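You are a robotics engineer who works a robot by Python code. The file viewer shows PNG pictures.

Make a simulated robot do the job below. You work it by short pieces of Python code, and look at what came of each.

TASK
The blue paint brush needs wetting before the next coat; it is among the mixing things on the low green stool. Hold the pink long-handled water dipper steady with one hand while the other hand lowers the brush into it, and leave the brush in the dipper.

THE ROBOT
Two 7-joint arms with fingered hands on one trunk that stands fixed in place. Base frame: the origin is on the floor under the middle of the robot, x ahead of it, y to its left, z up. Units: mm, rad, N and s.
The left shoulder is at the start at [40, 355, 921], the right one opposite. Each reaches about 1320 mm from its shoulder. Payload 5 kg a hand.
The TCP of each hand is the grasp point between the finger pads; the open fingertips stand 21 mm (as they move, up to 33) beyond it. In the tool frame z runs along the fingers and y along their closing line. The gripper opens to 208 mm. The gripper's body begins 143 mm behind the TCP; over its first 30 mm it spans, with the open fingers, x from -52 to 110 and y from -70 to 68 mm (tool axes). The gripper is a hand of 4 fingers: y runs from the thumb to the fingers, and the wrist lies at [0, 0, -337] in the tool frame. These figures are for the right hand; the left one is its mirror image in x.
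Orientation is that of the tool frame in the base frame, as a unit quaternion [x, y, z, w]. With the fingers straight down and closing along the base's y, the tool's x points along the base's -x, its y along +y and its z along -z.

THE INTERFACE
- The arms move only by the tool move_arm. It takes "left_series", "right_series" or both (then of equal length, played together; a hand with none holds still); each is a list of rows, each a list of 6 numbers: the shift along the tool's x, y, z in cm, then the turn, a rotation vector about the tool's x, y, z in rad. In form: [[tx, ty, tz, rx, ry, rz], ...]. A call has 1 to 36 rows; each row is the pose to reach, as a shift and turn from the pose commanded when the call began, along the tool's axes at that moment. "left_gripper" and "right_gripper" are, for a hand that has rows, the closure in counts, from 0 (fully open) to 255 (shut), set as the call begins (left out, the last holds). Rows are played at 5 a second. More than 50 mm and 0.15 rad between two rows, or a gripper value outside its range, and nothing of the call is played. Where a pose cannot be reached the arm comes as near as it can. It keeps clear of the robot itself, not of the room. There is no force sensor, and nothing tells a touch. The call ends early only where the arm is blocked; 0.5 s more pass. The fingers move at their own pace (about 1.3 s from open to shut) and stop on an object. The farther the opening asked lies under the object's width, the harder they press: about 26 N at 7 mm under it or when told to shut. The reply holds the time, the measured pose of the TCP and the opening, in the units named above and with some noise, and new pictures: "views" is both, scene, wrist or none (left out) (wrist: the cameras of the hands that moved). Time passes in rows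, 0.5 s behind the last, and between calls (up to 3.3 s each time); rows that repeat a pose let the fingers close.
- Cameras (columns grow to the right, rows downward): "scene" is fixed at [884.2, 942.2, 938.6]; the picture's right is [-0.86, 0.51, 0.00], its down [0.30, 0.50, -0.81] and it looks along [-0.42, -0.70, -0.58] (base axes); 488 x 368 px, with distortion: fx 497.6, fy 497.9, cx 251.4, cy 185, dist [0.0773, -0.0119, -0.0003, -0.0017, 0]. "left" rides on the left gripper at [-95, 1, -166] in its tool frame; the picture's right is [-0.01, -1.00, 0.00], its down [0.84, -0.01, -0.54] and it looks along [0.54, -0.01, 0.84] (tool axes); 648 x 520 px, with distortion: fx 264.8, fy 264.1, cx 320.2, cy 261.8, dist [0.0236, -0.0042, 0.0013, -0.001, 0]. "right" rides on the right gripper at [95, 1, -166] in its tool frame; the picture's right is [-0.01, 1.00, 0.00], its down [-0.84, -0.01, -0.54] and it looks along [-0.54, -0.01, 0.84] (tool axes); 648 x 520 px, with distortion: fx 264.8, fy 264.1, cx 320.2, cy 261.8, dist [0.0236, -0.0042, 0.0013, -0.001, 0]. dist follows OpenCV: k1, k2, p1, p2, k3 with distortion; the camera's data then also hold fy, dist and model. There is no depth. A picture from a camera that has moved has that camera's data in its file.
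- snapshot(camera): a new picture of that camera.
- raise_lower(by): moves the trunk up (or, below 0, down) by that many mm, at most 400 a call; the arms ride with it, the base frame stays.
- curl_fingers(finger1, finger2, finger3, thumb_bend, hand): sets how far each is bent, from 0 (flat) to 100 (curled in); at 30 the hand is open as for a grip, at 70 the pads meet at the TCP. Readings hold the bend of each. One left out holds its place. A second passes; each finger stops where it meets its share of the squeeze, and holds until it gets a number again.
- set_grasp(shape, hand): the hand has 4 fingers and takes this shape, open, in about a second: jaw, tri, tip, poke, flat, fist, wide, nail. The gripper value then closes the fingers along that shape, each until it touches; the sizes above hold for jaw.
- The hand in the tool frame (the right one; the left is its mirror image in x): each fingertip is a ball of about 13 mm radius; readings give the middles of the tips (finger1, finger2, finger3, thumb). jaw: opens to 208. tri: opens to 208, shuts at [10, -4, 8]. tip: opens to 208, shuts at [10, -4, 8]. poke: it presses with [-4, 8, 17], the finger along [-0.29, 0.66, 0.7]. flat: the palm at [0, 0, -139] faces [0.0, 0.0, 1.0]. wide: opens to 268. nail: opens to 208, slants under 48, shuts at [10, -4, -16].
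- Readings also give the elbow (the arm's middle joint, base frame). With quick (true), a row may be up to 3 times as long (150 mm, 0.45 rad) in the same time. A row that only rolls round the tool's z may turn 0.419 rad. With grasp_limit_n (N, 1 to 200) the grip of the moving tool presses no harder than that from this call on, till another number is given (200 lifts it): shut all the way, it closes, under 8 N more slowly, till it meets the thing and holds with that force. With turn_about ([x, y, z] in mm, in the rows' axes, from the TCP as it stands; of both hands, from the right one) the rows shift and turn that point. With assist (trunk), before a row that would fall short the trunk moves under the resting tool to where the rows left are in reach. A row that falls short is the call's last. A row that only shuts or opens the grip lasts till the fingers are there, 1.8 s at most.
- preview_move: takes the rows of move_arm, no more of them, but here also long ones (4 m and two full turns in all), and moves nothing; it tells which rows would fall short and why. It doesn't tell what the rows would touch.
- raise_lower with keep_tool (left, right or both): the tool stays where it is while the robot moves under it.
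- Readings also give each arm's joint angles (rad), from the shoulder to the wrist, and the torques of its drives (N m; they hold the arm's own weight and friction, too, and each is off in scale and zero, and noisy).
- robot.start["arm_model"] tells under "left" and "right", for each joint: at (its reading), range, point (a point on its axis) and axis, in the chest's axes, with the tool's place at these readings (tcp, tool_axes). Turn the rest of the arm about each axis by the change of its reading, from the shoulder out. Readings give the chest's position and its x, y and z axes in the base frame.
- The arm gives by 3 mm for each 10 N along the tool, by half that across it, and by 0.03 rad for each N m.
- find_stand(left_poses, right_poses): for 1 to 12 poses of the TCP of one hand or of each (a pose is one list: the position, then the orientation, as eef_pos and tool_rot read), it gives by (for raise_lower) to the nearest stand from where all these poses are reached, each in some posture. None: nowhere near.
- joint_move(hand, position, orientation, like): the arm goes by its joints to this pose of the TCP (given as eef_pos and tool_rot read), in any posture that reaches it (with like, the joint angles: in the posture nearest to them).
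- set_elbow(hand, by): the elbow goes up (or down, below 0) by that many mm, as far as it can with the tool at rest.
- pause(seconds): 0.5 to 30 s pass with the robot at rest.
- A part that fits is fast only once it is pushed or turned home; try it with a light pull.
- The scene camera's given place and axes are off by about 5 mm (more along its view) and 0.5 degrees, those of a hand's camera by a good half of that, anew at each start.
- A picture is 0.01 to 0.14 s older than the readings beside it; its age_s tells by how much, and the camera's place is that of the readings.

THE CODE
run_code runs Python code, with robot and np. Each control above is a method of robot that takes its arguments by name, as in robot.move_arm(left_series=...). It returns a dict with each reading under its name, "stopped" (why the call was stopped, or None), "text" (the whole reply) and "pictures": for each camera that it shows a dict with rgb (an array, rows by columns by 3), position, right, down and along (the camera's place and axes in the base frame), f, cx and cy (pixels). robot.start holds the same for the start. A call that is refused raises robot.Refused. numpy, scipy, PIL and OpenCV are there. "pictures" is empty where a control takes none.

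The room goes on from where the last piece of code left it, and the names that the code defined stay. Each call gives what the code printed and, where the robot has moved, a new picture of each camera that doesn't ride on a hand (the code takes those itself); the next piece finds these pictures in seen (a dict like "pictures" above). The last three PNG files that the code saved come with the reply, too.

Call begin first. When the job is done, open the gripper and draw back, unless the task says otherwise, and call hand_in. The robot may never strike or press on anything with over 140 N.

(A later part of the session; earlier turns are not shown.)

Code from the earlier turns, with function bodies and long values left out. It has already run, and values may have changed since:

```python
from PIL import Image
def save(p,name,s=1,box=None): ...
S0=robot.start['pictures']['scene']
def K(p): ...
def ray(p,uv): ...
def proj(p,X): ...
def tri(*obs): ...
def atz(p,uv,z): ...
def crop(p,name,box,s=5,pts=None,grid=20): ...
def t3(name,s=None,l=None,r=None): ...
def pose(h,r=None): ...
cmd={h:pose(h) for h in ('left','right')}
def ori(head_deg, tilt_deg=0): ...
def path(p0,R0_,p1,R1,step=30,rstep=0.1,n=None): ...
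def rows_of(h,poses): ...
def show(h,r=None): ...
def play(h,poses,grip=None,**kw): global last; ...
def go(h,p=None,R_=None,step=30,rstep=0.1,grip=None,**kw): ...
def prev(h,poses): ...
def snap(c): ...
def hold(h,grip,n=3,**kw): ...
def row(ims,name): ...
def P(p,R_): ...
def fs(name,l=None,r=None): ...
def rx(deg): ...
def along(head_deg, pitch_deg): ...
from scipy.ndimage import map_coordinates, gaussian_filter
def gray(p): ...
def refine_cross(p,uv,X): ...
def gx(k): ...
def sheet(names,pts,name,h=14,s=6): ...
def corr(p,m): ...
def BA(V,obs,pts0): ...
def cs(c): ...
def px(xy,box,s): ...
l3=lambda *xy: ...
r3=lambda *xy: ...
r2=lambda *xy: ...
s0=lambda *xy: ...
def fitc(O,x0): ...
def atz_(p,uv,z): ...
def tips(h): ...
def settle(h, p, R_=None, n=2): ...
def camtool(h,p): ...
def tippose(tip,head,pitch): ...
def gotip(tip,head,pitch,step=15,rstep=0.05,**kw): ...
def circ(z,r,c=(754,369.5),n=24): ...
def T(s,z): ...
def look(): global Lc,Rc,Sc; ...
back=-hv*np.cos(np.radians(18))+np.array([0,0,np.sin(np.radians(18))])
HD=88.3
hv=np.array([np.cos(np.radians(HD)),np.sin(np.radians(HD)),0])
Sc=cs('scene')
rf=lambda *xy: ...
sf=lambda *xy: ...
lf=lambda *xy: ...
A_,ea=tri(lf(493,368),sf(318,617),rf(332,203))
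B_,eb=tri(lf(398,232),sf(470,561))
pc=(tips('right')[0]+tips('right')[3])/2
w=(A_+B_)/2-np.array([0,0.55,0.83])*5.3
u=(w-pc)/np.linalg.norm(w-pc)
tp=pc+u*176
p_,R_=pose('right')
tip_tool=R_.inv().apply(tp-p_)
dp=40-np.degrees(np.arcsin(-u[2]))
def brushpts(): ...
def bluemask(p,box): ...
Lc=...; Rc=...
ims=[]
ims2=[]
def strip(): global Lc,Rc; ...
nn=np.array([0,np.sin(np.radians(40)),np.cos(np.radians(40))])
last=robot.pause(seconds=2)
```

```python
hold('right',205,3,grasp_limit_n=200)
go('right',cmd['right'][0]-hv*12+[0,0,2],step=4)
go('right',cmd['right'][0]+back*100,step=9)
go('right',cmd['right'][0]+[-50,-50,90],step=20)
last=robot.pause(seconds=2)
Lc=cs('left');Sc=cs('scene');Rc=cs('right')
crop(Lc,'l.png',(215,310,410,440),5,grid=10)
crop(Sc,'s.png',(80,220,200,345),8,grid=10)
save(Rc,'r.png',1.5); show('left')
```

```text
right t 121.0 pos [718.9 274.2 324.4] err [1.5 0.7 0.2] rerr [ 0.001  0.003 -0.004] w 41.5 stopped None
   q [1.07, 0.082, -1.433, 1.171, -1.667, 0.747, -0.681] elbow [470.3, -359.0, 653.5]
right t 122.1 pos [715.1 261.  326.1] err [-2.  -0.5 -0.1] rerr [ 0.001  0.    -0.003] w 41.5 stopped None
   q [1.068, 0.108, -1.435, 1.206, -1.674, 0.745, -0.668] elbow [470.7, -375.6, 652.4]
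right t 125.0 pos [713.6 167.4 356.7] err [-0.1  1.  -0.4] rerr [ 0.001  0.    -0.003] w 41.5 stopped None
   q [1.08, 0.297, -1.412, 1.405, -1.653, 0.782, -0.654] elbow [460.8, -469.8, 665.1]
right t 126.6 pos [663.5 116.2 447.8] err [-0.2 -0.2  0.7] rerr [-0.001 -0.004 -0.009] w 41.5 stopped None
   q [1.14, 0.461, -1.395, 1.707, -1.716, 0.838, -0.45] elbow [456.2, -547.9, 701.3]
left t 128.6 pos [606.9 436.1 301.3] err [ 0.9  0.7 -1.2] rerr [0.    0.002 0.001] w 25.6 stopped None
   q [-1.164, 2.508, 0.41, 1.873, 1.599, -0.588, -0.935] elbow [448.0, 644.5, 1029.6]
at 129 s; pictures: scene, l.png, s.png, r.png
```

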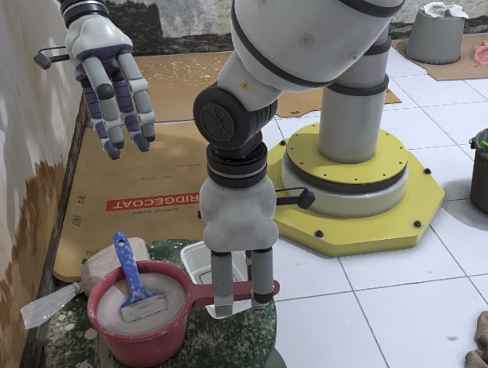

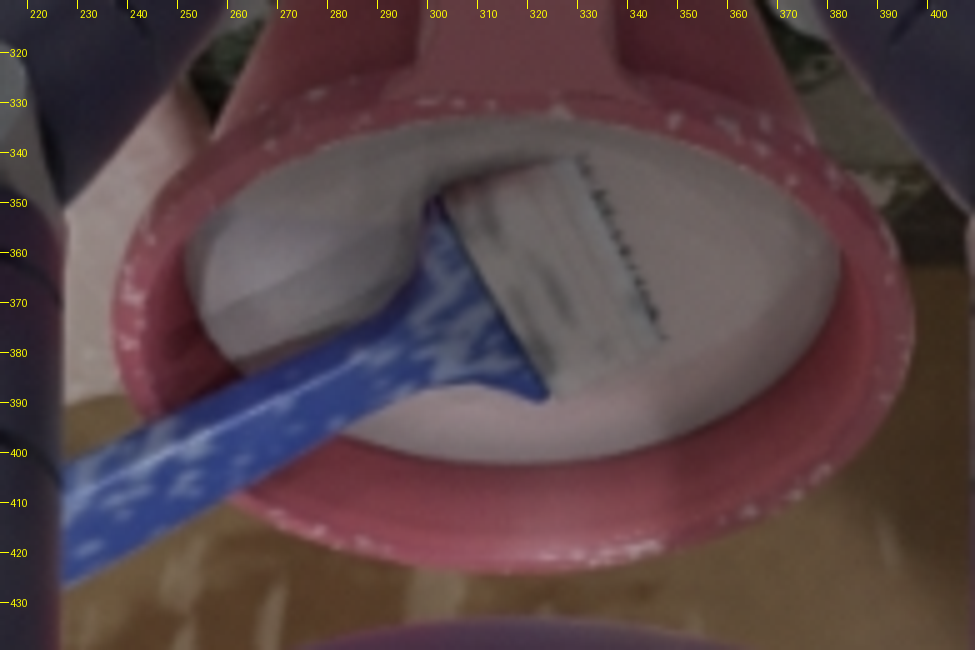

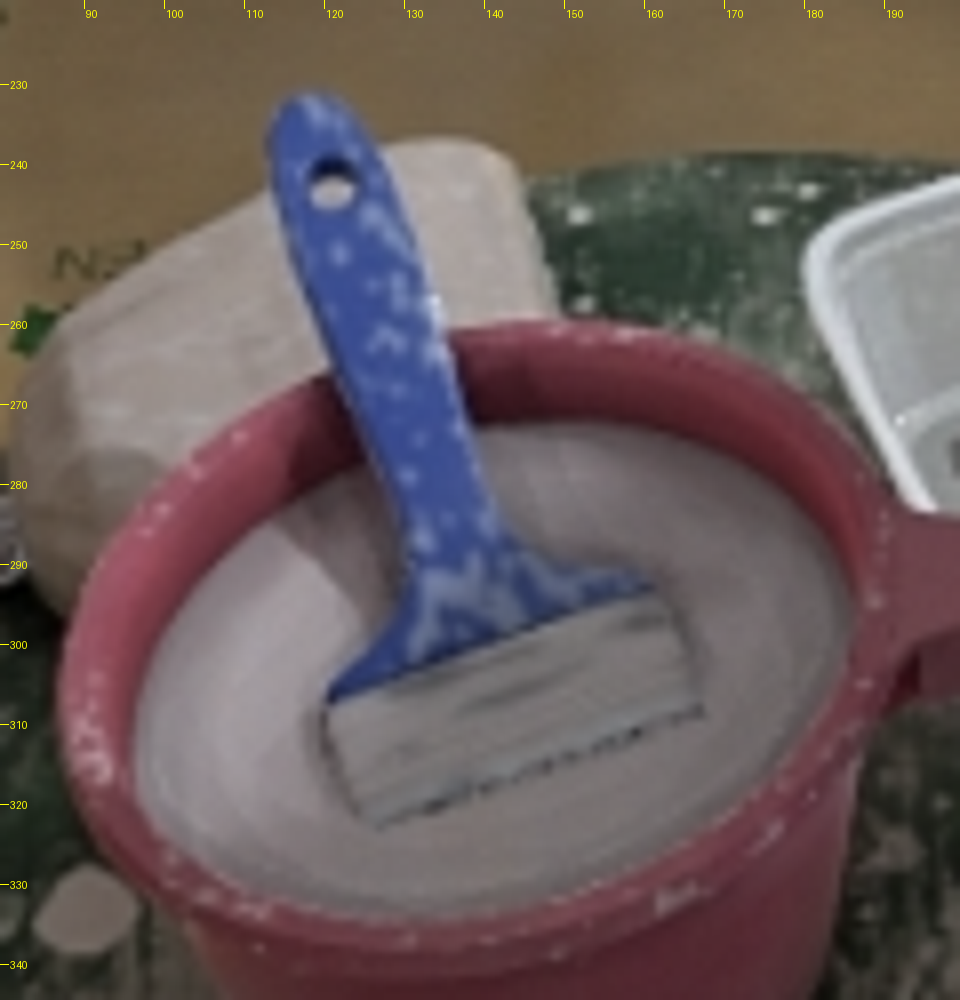

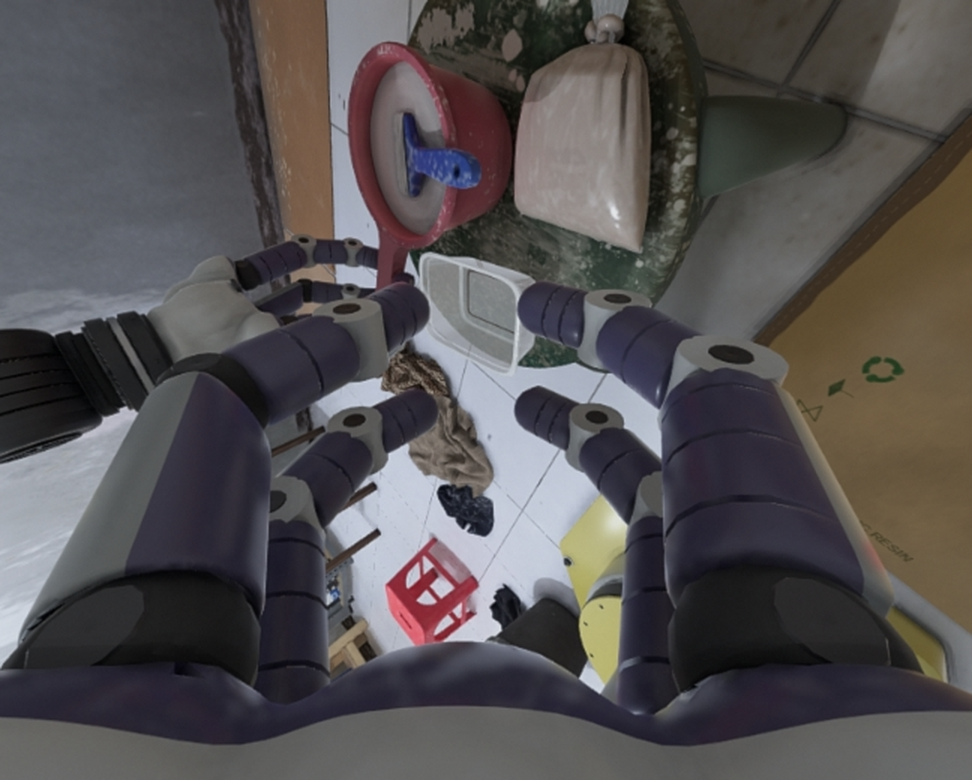

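```python
hold('left',210,3)
hold('left',175,3)
go('left',cmd['left'][0]+[0,0,70],step=10)
go('left',(540,530,500),step=25)
go('right',(600,60,520),step=25)
hold('left',0,6); hold('right',0,6)
Sa=cs('scene')
last=robot.pause(seconds=10)
Sc=cs('scene');Lc=cs('left')
box=(10,190,300,368)
row([Image.fromarray(p['rgb']).crop(box).resize((870,534),Image.BICUBIC) for p in (S0,Sc)],'s.png')
d=np.abs(gaussian_filter(gray(Sa),1)-gaussian_filter(gray(Sc),1))[220:345,80:200]; print('change over 10 s',d.max().round(1),d.mean().round(2))
save(Lc,'l.png',2)
```

```text
left t 129.9 pos [605.6 434.4 301.7] err [-0.4 -1.  -0.8] rerr [-0.002  0.     0.001] w 36.9 stopped None
   q [-1.162, 2.506, 0.41, 1.874, 1.599, -0.588, -0.935] elbow [443.6, 645.1, 1028.1]
left t 131.1 pos [605.5 434.4 301.6] err [-0.5 -1.  -0.9] rerr [-0.002  0.     0.001] w 65.2 stopped None
   q [-1.162, 2.506, 0.41, 1.874, 1.599, -0.588, -0.935] elbow [443.6, 645.1, 1028.1]
left t 133.0 pos [606.3 436.5 372. ] err [ 0.3  1.1 -0.5] rerr [ 0.002 -0.002  0.003] w 65.2 stopped None
   q [-1.061, 2.421, 0.461, 1.948, 1.634, -0.712, -0.983] elbow [409.7, 677.7, 1063.7]
left t 134.9 pos [541.8 530.5 501.2] err [1.8 0.5 1.2] rerr [-0.01  -0.006  0.001] w 65.2 stopped None
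   q [-0.646, 2.126, 0.29, 2.133, 1.691, -0.927, -1.19] elbow [250.2, 785.1, 1111.6]
right t 136.3 pos [599.2  62.  518.4] err [-0.8  2.  -1.6] rerr [ 0.001 -0.005 -0.005] w 41.5 stopped None
   q [1.176, 0.618, -1.37, 1.972, -1.742, 0.881, -0.302] elbow [431.1, -620.4, 740.9]
left t 138.6 pos [541.7 531.8 500.4] err [1.7 1.8 0.4] rerr [-0.002  0.     0.003] w 207.7 stopped None
   q [-0.651, 2.135, 0.293, 2.129, 1.695, -0.932, -1.189] elbow [249.8, 780.5, 1114.5]
right t 141.2 pos [599.5  62.1 518.7] err [-0.5  2.1 -1.3] rerr [-0.     0.    -0.003] w 207.7 stopped None
   q [1.176, 0.616, -1.368, 1.967, -1.73, 0.885, -0.312] elbow [433.0, -620.2, 738.5]
change over 10 s 1.4 0.27
at 151 s; pictures: scene, s.png, l.png
```

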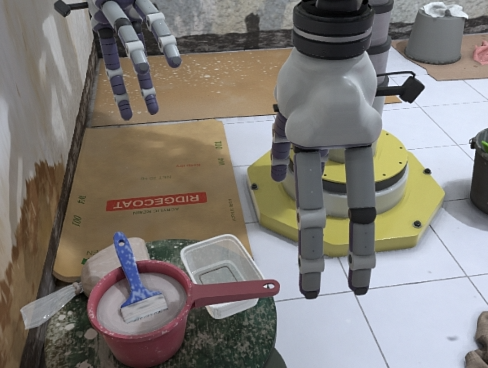

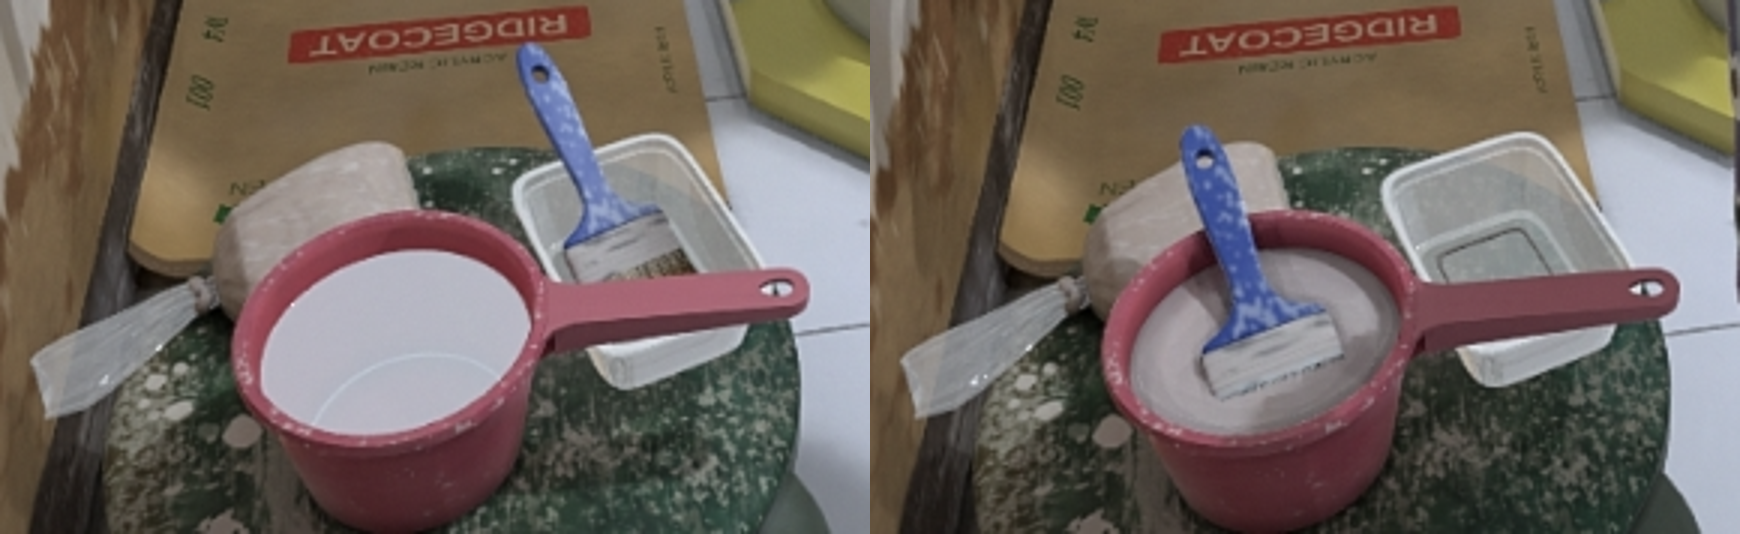

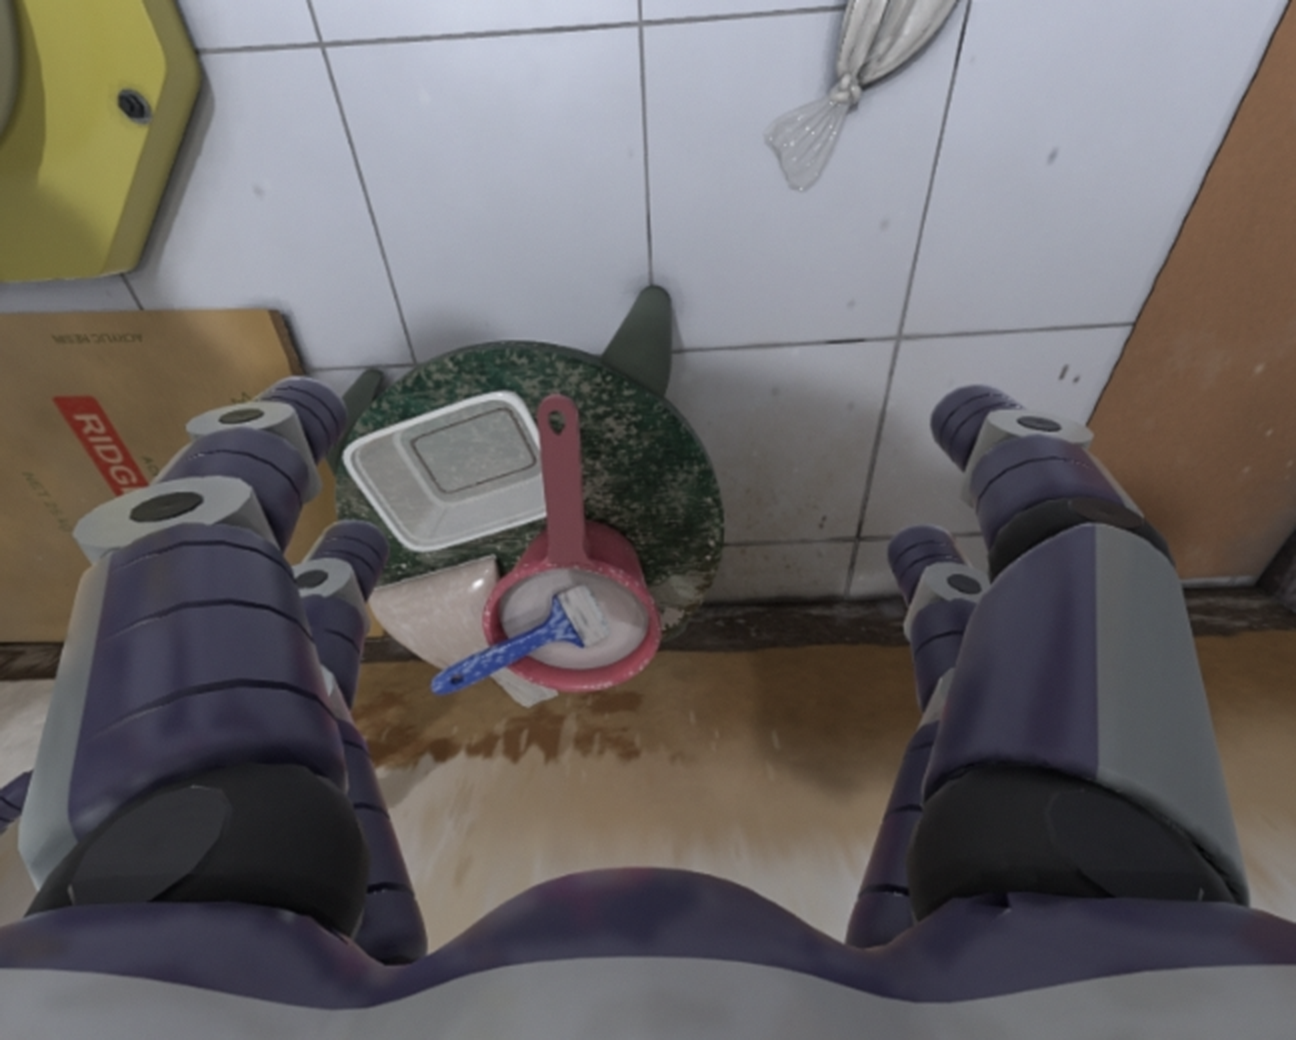

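Request:
hand_in()

```text
Handed in.
```

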